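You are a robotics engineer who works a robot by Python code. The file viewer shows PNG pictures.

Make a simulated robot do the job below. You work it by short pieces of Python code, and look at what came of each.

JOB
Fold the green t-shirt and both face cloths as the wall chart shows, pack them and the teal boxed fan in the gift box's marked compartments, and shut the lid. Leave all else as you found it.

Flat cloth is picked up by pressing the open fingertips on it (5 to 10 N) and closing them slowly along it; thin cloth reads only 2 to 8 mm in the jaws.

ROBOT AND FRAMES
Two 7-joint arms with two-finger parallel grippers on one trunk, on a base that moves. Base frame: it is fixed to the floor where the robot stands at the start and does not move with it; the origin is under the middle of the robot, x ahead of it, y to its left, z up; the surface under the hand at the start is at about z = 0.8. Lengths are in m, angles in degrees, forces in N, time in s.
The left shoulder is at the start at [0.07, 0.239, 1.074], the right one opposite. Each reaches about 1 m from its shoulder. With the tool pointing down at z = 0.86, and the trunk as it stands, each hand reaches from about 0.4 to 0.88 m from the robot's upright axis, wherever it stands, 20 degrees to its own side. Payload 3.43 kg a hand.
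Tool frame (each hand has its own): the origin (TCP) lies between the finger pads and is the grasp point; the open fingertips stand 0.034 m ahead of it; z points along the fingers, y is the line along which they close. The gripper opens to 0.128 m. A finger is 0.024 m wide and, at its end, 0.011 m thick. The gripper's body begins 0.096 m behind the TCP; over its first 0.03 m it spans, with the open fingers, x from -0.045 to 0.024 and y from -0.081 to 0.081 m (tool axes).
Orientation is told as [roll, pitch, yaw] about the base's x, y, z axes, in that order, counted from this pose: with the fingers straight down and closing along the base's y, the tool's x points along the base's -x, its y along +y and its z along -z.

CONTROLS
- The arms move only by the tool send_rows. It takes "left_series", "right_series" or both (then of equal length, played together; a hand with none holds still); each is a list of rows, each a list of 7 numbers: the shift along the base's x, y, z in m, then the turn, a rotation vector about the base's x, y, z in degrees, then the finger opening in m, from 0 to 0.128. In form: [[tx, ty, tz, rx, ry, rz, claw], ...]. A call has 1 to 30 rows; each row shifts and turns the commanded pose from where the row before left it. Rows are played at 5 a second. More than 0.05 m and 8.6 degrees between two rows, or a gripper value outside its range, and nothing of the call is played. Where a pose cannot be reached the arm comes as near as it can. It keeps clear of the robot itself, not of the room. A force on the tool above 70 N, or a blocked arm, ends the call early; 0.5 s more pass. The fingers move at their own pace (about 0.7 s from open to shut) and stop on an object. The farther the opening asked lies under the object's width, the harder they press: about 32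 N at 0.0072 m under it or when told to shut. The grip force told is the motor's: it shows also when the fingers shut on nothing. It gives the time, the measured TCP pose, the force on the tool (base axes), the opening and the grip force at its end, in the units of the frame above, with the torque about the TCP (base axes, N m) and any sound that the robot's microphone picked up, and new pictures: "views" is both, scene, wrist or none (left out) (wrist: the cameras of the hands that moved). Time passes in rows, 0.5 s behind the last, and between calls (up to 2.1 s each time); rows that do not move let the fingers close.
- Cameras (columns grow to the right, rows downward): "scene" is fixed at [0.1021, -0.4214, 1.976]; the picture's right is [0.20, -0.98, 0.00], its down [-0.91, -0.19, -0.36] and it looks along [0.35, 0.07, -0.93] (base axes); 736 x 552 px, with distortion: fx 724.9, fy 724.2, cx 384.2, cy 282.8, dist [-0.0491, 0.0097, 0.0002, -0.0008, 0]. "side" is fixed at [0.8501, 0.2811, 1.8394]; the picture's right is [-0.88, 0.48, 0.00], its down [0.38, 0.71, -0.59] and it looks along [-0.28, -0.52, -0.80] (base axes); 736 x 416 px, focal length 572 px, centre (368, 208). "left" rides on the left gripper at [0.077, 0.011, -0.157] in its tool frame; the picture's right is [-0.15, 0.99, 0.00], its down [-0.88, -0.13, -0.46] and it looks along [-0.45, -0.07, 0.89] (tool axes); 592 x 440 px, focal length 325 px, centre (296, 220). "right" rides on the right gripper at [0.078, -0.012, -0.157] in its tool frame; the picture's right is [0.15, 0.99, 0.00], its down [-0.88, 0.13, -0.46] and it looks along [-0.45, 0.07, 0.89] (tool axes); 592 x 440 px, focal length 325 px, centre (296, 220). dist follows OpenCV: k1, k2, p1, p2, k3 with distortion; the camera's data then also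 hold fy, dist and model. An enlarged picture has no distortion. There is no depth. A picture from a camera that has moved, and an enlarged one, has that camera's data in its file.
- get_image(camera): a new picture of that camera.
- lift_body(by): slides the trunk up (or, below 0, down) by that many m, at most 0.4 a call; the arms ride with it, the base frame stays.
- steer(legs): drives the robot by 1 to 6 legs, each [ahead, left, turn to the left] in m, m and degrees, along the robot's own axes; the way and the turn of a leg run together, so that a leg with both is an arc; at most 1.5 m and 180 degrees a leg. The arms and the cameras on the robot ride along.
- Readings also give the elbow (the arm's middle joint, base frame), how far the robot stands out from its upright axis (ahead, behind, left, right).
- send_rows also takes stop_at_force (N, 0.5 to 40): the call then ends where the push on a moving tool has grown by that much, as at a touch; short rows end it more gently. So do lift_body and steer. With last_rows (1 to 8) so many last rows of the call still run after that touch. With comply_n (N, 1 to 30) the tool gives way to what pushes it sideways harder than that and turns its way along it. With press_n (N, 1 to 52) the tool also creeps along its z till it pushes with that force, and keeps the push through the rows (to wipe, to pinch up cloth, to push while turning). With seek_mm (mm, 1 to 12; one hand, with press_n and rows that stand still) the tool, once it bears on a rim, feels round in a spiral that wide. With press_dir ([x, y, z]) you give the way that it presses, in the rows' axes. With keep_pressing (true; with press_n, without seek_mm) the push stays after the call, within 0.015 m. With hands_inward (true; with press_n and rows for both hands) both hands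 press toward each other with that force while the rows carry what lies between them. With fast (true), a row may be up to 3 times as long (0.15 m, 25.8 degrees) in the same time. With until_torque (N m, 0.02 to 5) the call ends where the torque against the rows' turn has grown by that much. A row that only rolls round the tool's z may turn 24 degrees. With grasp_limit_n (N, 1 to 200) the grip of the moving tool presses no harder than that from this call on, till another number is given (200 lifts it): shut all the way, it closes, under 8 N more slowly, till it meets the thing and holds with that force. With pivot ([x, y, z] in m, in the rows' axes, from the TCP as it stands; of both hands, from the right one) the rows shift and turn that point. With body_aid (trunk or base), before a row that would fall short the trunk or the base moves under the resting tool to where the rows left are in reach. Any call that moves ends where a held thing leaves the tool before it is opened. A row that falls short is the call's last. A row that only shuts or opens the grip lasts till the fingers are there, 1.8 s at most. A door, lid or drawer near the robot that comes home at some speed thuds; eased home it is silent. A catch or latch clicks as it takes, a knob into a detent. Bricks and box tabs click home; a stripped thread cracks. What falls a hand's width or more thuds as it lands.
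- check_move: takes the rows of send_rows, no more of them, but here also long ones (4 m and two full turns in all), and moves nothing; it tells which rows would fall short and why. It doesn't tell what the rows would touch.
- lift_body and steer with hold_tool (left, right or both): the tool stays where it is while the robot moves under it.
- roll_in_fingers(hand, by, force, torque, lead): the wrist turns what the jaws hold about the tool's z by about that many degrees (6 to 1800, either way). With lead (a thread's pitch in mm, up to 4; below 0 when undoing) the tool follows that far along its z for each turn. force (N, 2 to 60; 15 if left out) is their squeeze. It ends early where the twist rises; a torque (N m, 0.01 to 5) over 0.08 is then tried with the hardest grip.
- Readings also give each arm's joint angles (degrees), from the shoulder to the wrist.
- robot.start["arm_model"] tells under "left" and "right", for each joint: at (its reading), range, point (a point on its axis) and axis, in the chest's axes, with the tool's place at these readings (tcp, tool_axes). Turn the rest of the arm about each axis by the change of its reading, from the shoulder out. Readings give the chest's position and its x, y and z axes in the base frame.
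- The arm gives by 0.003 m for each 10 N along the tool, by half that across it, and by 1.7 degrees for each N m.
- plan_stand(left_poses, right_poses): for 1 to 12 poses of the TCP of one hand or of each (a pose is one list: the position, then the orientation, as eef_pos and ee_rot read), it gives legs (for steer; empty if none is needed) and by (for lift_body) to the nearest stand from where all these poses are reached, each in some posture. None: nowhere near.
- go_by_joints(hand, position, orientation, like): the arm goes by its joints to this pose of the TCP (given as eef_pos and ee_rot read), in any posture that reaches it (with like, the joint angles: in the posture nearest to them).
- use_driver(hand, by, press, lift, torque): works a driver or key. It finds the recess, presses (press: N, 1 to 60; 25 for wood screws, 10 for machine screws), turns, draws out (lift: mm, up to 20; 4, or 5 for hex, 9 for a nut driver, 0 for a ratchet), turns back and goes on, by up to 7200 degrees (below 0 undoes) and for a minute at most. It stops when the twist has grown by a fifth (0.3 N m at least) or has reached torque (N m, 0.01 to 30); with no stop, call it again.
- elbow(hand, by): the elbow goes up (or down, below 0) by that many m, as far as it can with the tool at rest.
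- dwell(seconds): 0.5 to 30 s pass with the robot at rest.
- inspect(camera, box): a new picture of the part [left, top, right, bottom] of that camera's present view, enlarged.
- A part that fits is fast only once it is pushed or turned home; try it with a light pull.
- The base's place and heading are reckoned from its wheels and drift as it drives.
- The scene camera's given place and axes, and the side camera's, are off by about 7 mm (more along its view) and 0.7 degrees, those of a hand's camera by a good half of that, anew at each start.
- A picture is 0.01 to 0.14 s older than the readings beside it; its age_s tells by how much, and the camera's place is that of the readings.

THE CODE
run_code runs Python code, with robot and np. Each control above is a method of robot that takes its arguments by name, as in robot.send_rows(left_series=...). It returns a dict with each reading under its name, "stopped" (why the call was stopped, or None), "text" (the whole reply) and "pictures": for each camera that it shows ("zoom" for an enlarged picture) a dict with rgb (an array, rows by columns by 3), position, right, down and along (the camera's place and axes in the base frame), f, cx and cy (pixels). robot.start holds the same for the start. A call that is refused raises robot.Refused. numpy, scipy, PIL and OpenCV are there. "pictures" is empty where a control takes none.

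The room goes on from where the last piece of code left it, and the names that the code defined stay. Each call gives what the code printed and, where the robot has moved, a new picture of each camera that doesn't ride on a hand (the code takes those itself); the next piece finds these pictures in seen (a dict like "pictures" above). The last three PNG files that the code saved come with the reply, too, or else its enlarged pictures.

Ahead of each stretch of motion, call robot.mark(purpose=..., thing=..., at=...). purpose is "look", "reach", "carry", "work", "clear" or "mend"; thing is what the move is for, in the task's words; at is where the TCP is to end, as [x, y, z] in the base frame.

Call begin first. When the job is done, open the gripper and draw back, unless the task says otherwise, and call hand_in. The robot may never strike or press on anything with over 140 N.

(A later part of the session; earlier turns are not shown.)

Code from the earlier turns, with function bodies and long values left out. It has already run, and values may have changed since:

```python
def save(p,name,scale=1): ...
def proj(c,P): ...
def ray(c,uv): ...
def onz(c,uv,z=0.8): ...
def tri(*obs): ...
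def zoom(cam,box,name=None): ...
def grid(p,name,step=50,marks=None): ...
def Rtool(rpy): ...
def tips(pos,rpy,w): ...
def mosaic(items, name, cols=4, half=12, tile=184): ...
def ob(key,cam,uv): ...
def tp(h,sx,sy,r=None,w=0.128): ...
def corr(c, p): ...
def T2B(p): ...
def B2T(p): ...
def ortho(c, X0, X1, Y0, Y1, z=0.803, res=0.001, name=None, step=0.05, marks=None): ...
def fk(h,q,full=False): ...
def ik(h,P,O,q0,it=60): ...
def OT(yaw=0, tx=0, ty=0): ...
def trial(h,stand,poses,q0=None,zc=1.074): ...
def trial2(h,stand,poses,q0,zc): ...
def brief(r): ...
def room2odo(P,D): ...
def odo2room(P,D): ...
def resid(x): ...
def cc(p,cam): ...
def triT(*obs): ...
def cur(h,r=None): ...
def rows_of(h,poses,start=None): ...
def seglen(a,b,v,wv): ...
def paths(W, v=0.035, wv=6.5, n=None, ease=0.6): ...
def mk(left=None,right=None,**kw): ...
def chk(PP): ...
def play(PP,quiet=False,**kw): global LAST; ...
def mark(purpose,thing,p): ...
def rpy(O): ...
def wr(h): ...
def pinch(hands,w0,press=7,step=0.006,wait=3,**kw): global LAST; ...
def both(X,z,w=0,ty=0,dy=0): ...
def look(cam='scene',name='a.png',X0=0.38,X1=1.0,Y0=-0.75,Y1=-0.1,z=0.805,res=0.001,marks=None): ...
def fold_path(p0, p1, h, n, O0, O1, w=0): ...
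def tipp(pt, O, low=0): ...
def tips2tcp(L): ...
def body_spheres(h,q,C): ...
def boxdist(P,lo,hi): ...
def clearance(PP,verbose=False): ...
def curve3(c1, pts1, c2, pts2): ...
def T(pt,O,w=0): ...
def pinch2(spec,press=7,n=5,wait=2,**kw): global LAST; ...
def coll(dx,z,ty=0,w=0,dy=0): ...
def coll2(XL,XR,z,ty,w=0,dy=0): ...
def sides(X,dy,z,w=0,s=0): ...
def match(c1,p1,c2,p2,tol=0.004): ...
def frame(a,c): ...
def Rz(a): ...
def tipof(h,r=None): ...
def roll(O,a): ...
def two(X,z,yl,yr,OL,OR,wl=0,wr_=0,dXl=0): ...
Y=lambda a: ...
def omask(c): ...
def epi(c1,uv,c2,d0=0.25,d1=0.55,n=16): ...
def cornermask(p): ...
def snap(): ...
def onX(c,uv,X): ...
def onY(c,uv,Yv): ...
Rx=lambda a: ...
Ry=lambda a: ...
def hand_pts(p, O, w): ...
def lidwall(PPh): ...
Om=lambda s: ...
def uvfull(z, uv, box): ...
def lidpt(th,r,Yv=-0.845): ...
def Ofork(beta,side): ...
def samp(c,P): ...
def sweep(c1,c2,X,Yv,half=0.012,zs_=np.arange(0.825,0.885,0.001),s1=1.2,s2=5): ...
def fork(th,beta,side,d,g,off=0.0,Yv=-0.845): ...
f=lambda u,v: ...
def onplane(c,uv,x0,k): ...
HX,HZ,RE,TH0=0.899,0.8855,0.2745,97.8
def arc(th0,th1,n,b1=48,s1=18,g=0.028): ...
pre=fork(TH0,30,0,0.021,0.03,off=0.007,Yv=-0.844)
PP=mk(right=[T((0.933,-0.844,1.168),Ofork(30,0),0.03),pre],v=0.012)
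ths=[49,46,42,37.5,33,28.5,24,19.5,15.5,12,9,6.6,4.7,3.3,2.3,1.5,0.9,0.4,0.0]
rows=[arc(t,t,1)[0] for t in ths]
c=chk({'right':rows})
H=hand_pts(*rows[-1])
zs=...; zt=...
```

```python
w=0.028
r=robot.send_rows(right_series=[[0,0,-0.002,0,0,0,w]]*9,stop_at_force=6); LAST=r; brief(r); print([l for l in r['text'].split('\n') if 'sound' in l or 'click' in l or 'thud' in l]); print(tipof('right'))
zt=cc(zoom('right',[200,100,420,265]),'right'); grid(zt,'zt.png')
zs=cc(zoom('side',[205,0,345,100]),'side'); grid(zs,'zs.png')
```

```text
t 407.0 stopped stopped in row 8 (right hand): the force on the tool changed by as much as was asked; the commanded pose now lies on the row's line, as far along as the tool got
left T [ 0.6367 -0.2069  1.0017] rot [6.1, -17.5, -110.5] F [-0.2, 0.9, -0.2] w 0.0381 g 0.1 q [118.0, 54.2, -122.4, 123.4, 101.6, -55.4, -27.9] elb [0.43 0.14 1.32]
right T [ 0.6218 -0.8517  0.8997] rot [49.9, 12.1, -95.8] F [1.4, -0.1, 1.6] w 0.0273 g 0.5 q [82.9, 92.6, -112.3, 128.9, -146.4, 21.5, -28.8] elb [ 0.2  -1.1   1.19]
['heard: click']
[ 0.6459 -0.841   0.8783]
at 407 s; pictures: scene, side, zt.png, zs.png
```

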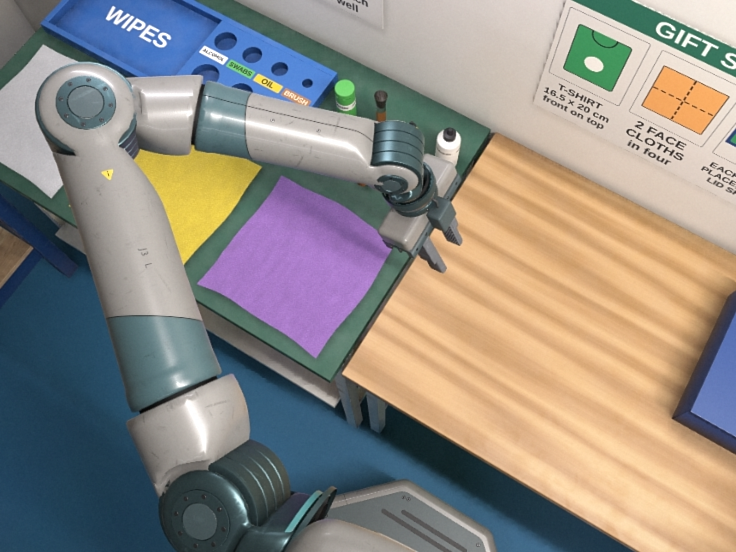

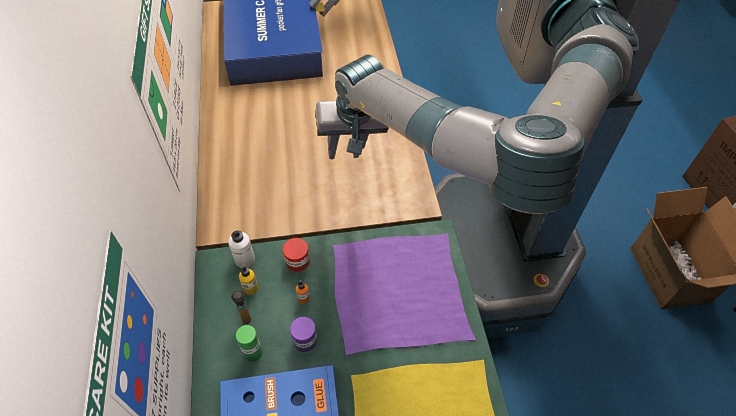

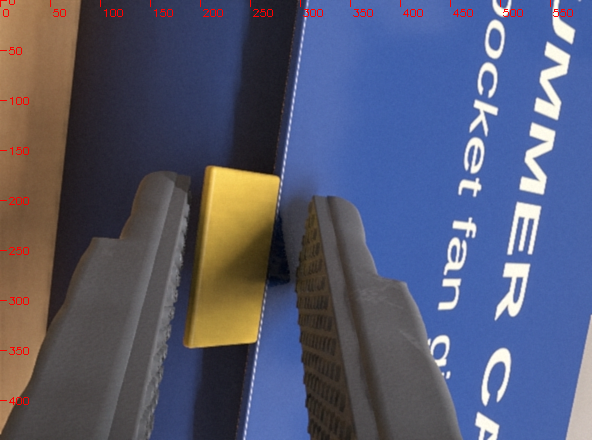

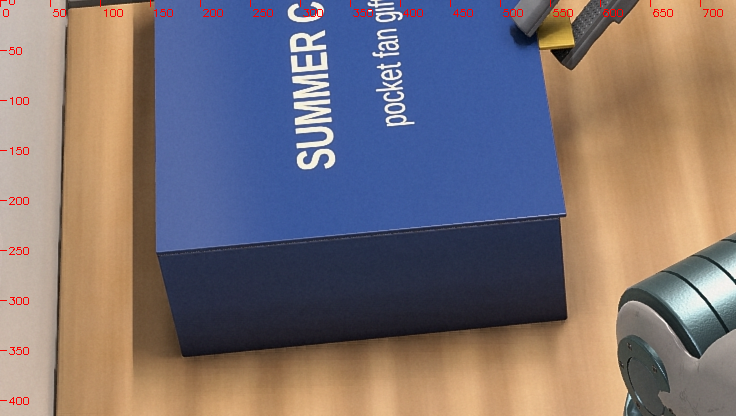

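```python
p0=tipof('right'); O0=cur('right')[1]
PP=mk(right=[T(p0+np.array([-0.03,-0.004,0.016]),O0,0.028),T((0.595,-0.87,0.94),Ofork(38,16),0.05),T((0.59,-0.89,1.01),Ofork(22,12),0.08)],v=0.022)
for p,O,w_ in PP['right']: print(np.round(p+O[:,2]*0.034,3),round(w_,3))
c=chk(PP); print(c['text'][:200]); clearance(PP)
if 'every row' in c['text']:
    mark('clear','gift box lid',PP['right'][-1][0])
    r=play(PP)
    zr=wr('right'); grid(zr,'zr.png')
    zs=cc(zoom('side',[205,0,345,100]),'side'); grid(zs,'zs.png')
    zs2=cc(zoom('side',[295,35,335,70]),'side'); grid(zs2,'zs2.png')
```

```text
[ 0.635 -0.841  0.882] 0.028
[ 0.619 -0.844  0.891] 0.028
[ 0.607 -0.851  0.905] 0.034
[ 0.599 -0.862  0.924] 0.043
[ 0.595 -0.871  0.943] 0.051
[ 0.593 -0.878  0.962] 0.06
[ 0.591 -0.884  0.982] 0.069
[ 0.59  -0.888  1.   ] 0.076
[ 0.59 -0.89  1.01] 0.08
9 rows: every row is in reach
every row is in reach
{} end q [ 118.   54. -122.  123.  102.  -55.  -28.] [ 87.  93. -79. 126. -86.  72. -59.]
t 409.4 stopped None
left T [ 0.6365 -0.2069  1.002 ] rot [6.2, -17.5, -110.5] F [-0.1, 1.0, 0.0] w 0.0381 g 0.1 q [118.0, 54.3, -122.4, 123.4, 101.5, -55.4, -27.9] elb [0.43 0.14 1.32]
right T [ 0.5773 -0.8978  1.0399] rot [22.2, 11.2, -105.4] F [0.1, -0.3, -0.8] w 0.0796 g 0.1 q [85.5, 94.1, -76.5, 126.6, -85.9, 72.3, -58.9] elb [ 0.19 -1.1   1.21]
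right joints allow a turn about the tool's z of: [230.0, -110.0]
at 409 s; pictures: scene, side, zr.png, zs.png, zs2.png
```

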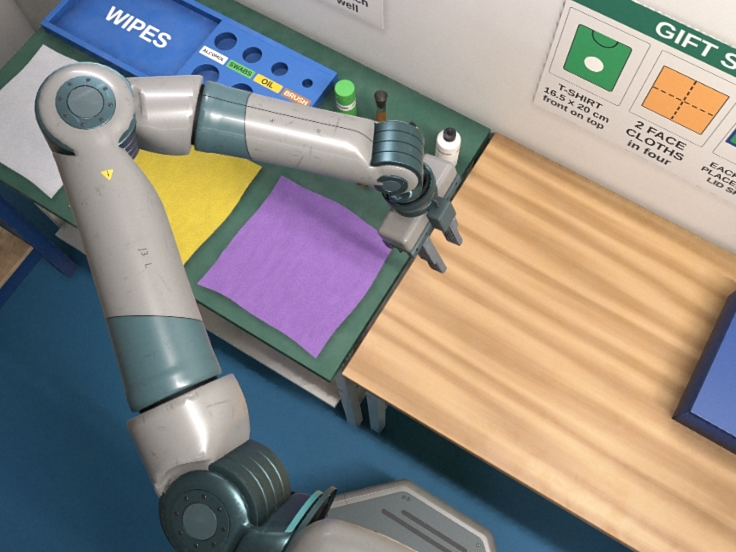

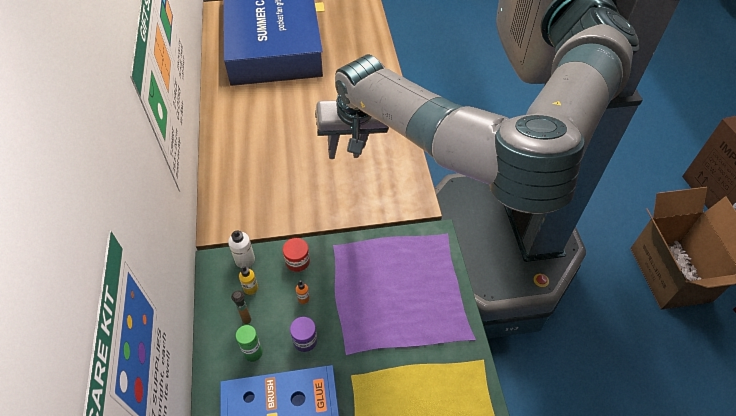

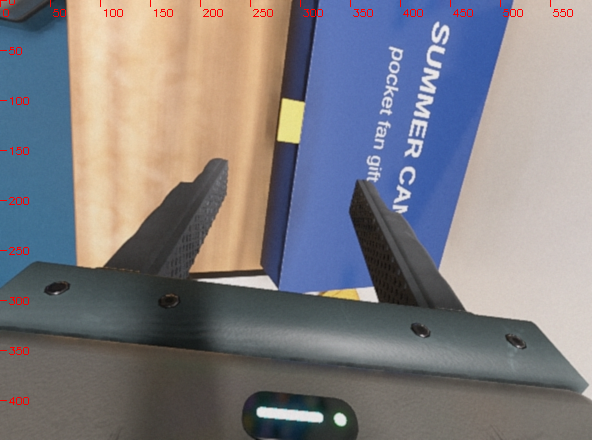

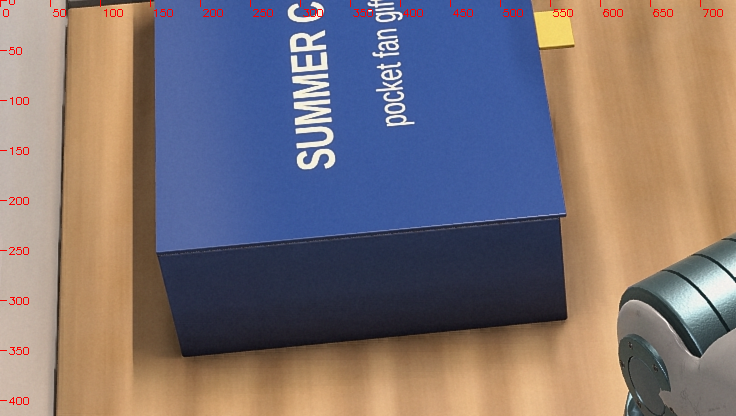

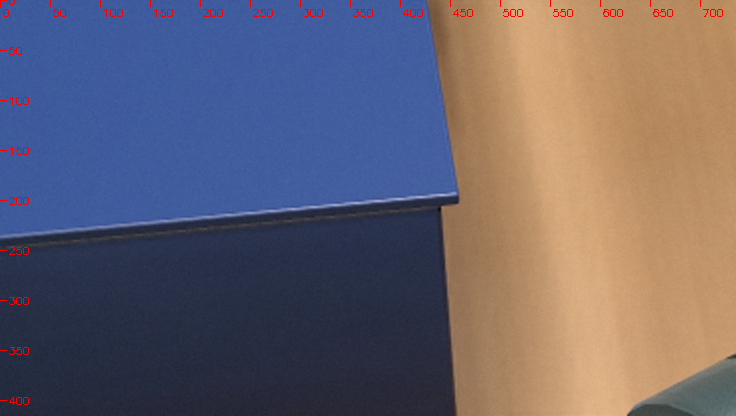

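```python
st=robot.start['pictures']; print(st.keys())
cam='side' if 'side' in st else 'scene'
now=robot.get_image(camera=cam)['pictures'][cam]['rgb']
save(np.vstack([st[cam]['rgb'],now]),'cmp.png')
now=robot.get_image(camera='scene')['pictures']['scene']['rgb']
save(np.hstack([st['scene']['rgb'],now]),'cmp2.png')
```

```text
dict_keys(['scene', 'right', 'left', 'side'])
at 409 s; pictures: cmp.png, cmp2.png
```

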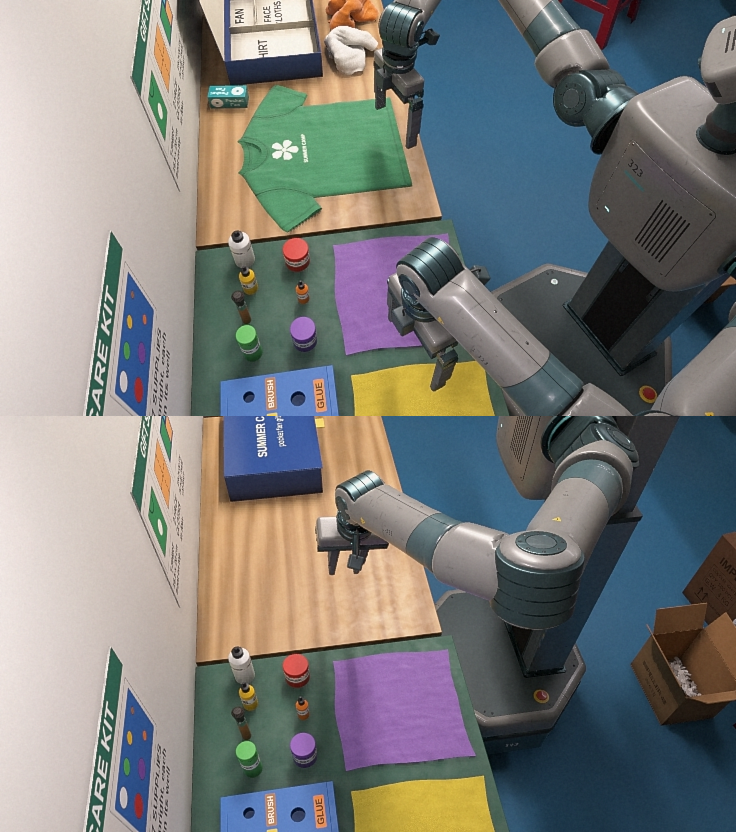

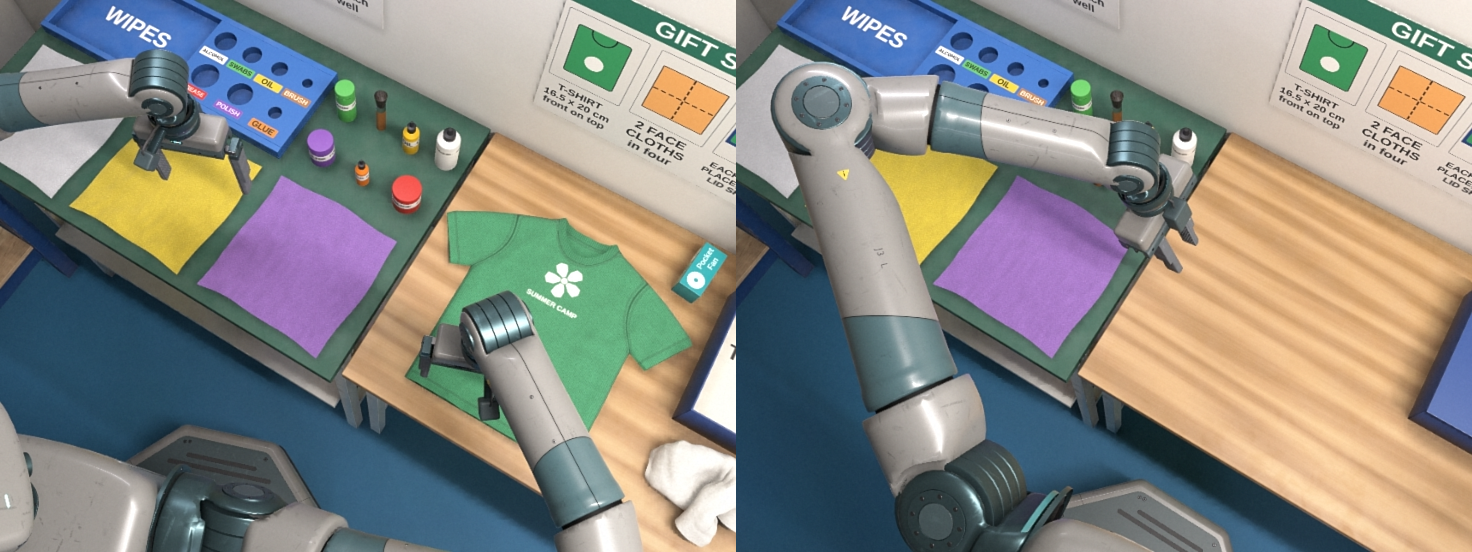

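Request:
hand_in()

```text
Handed in.
```

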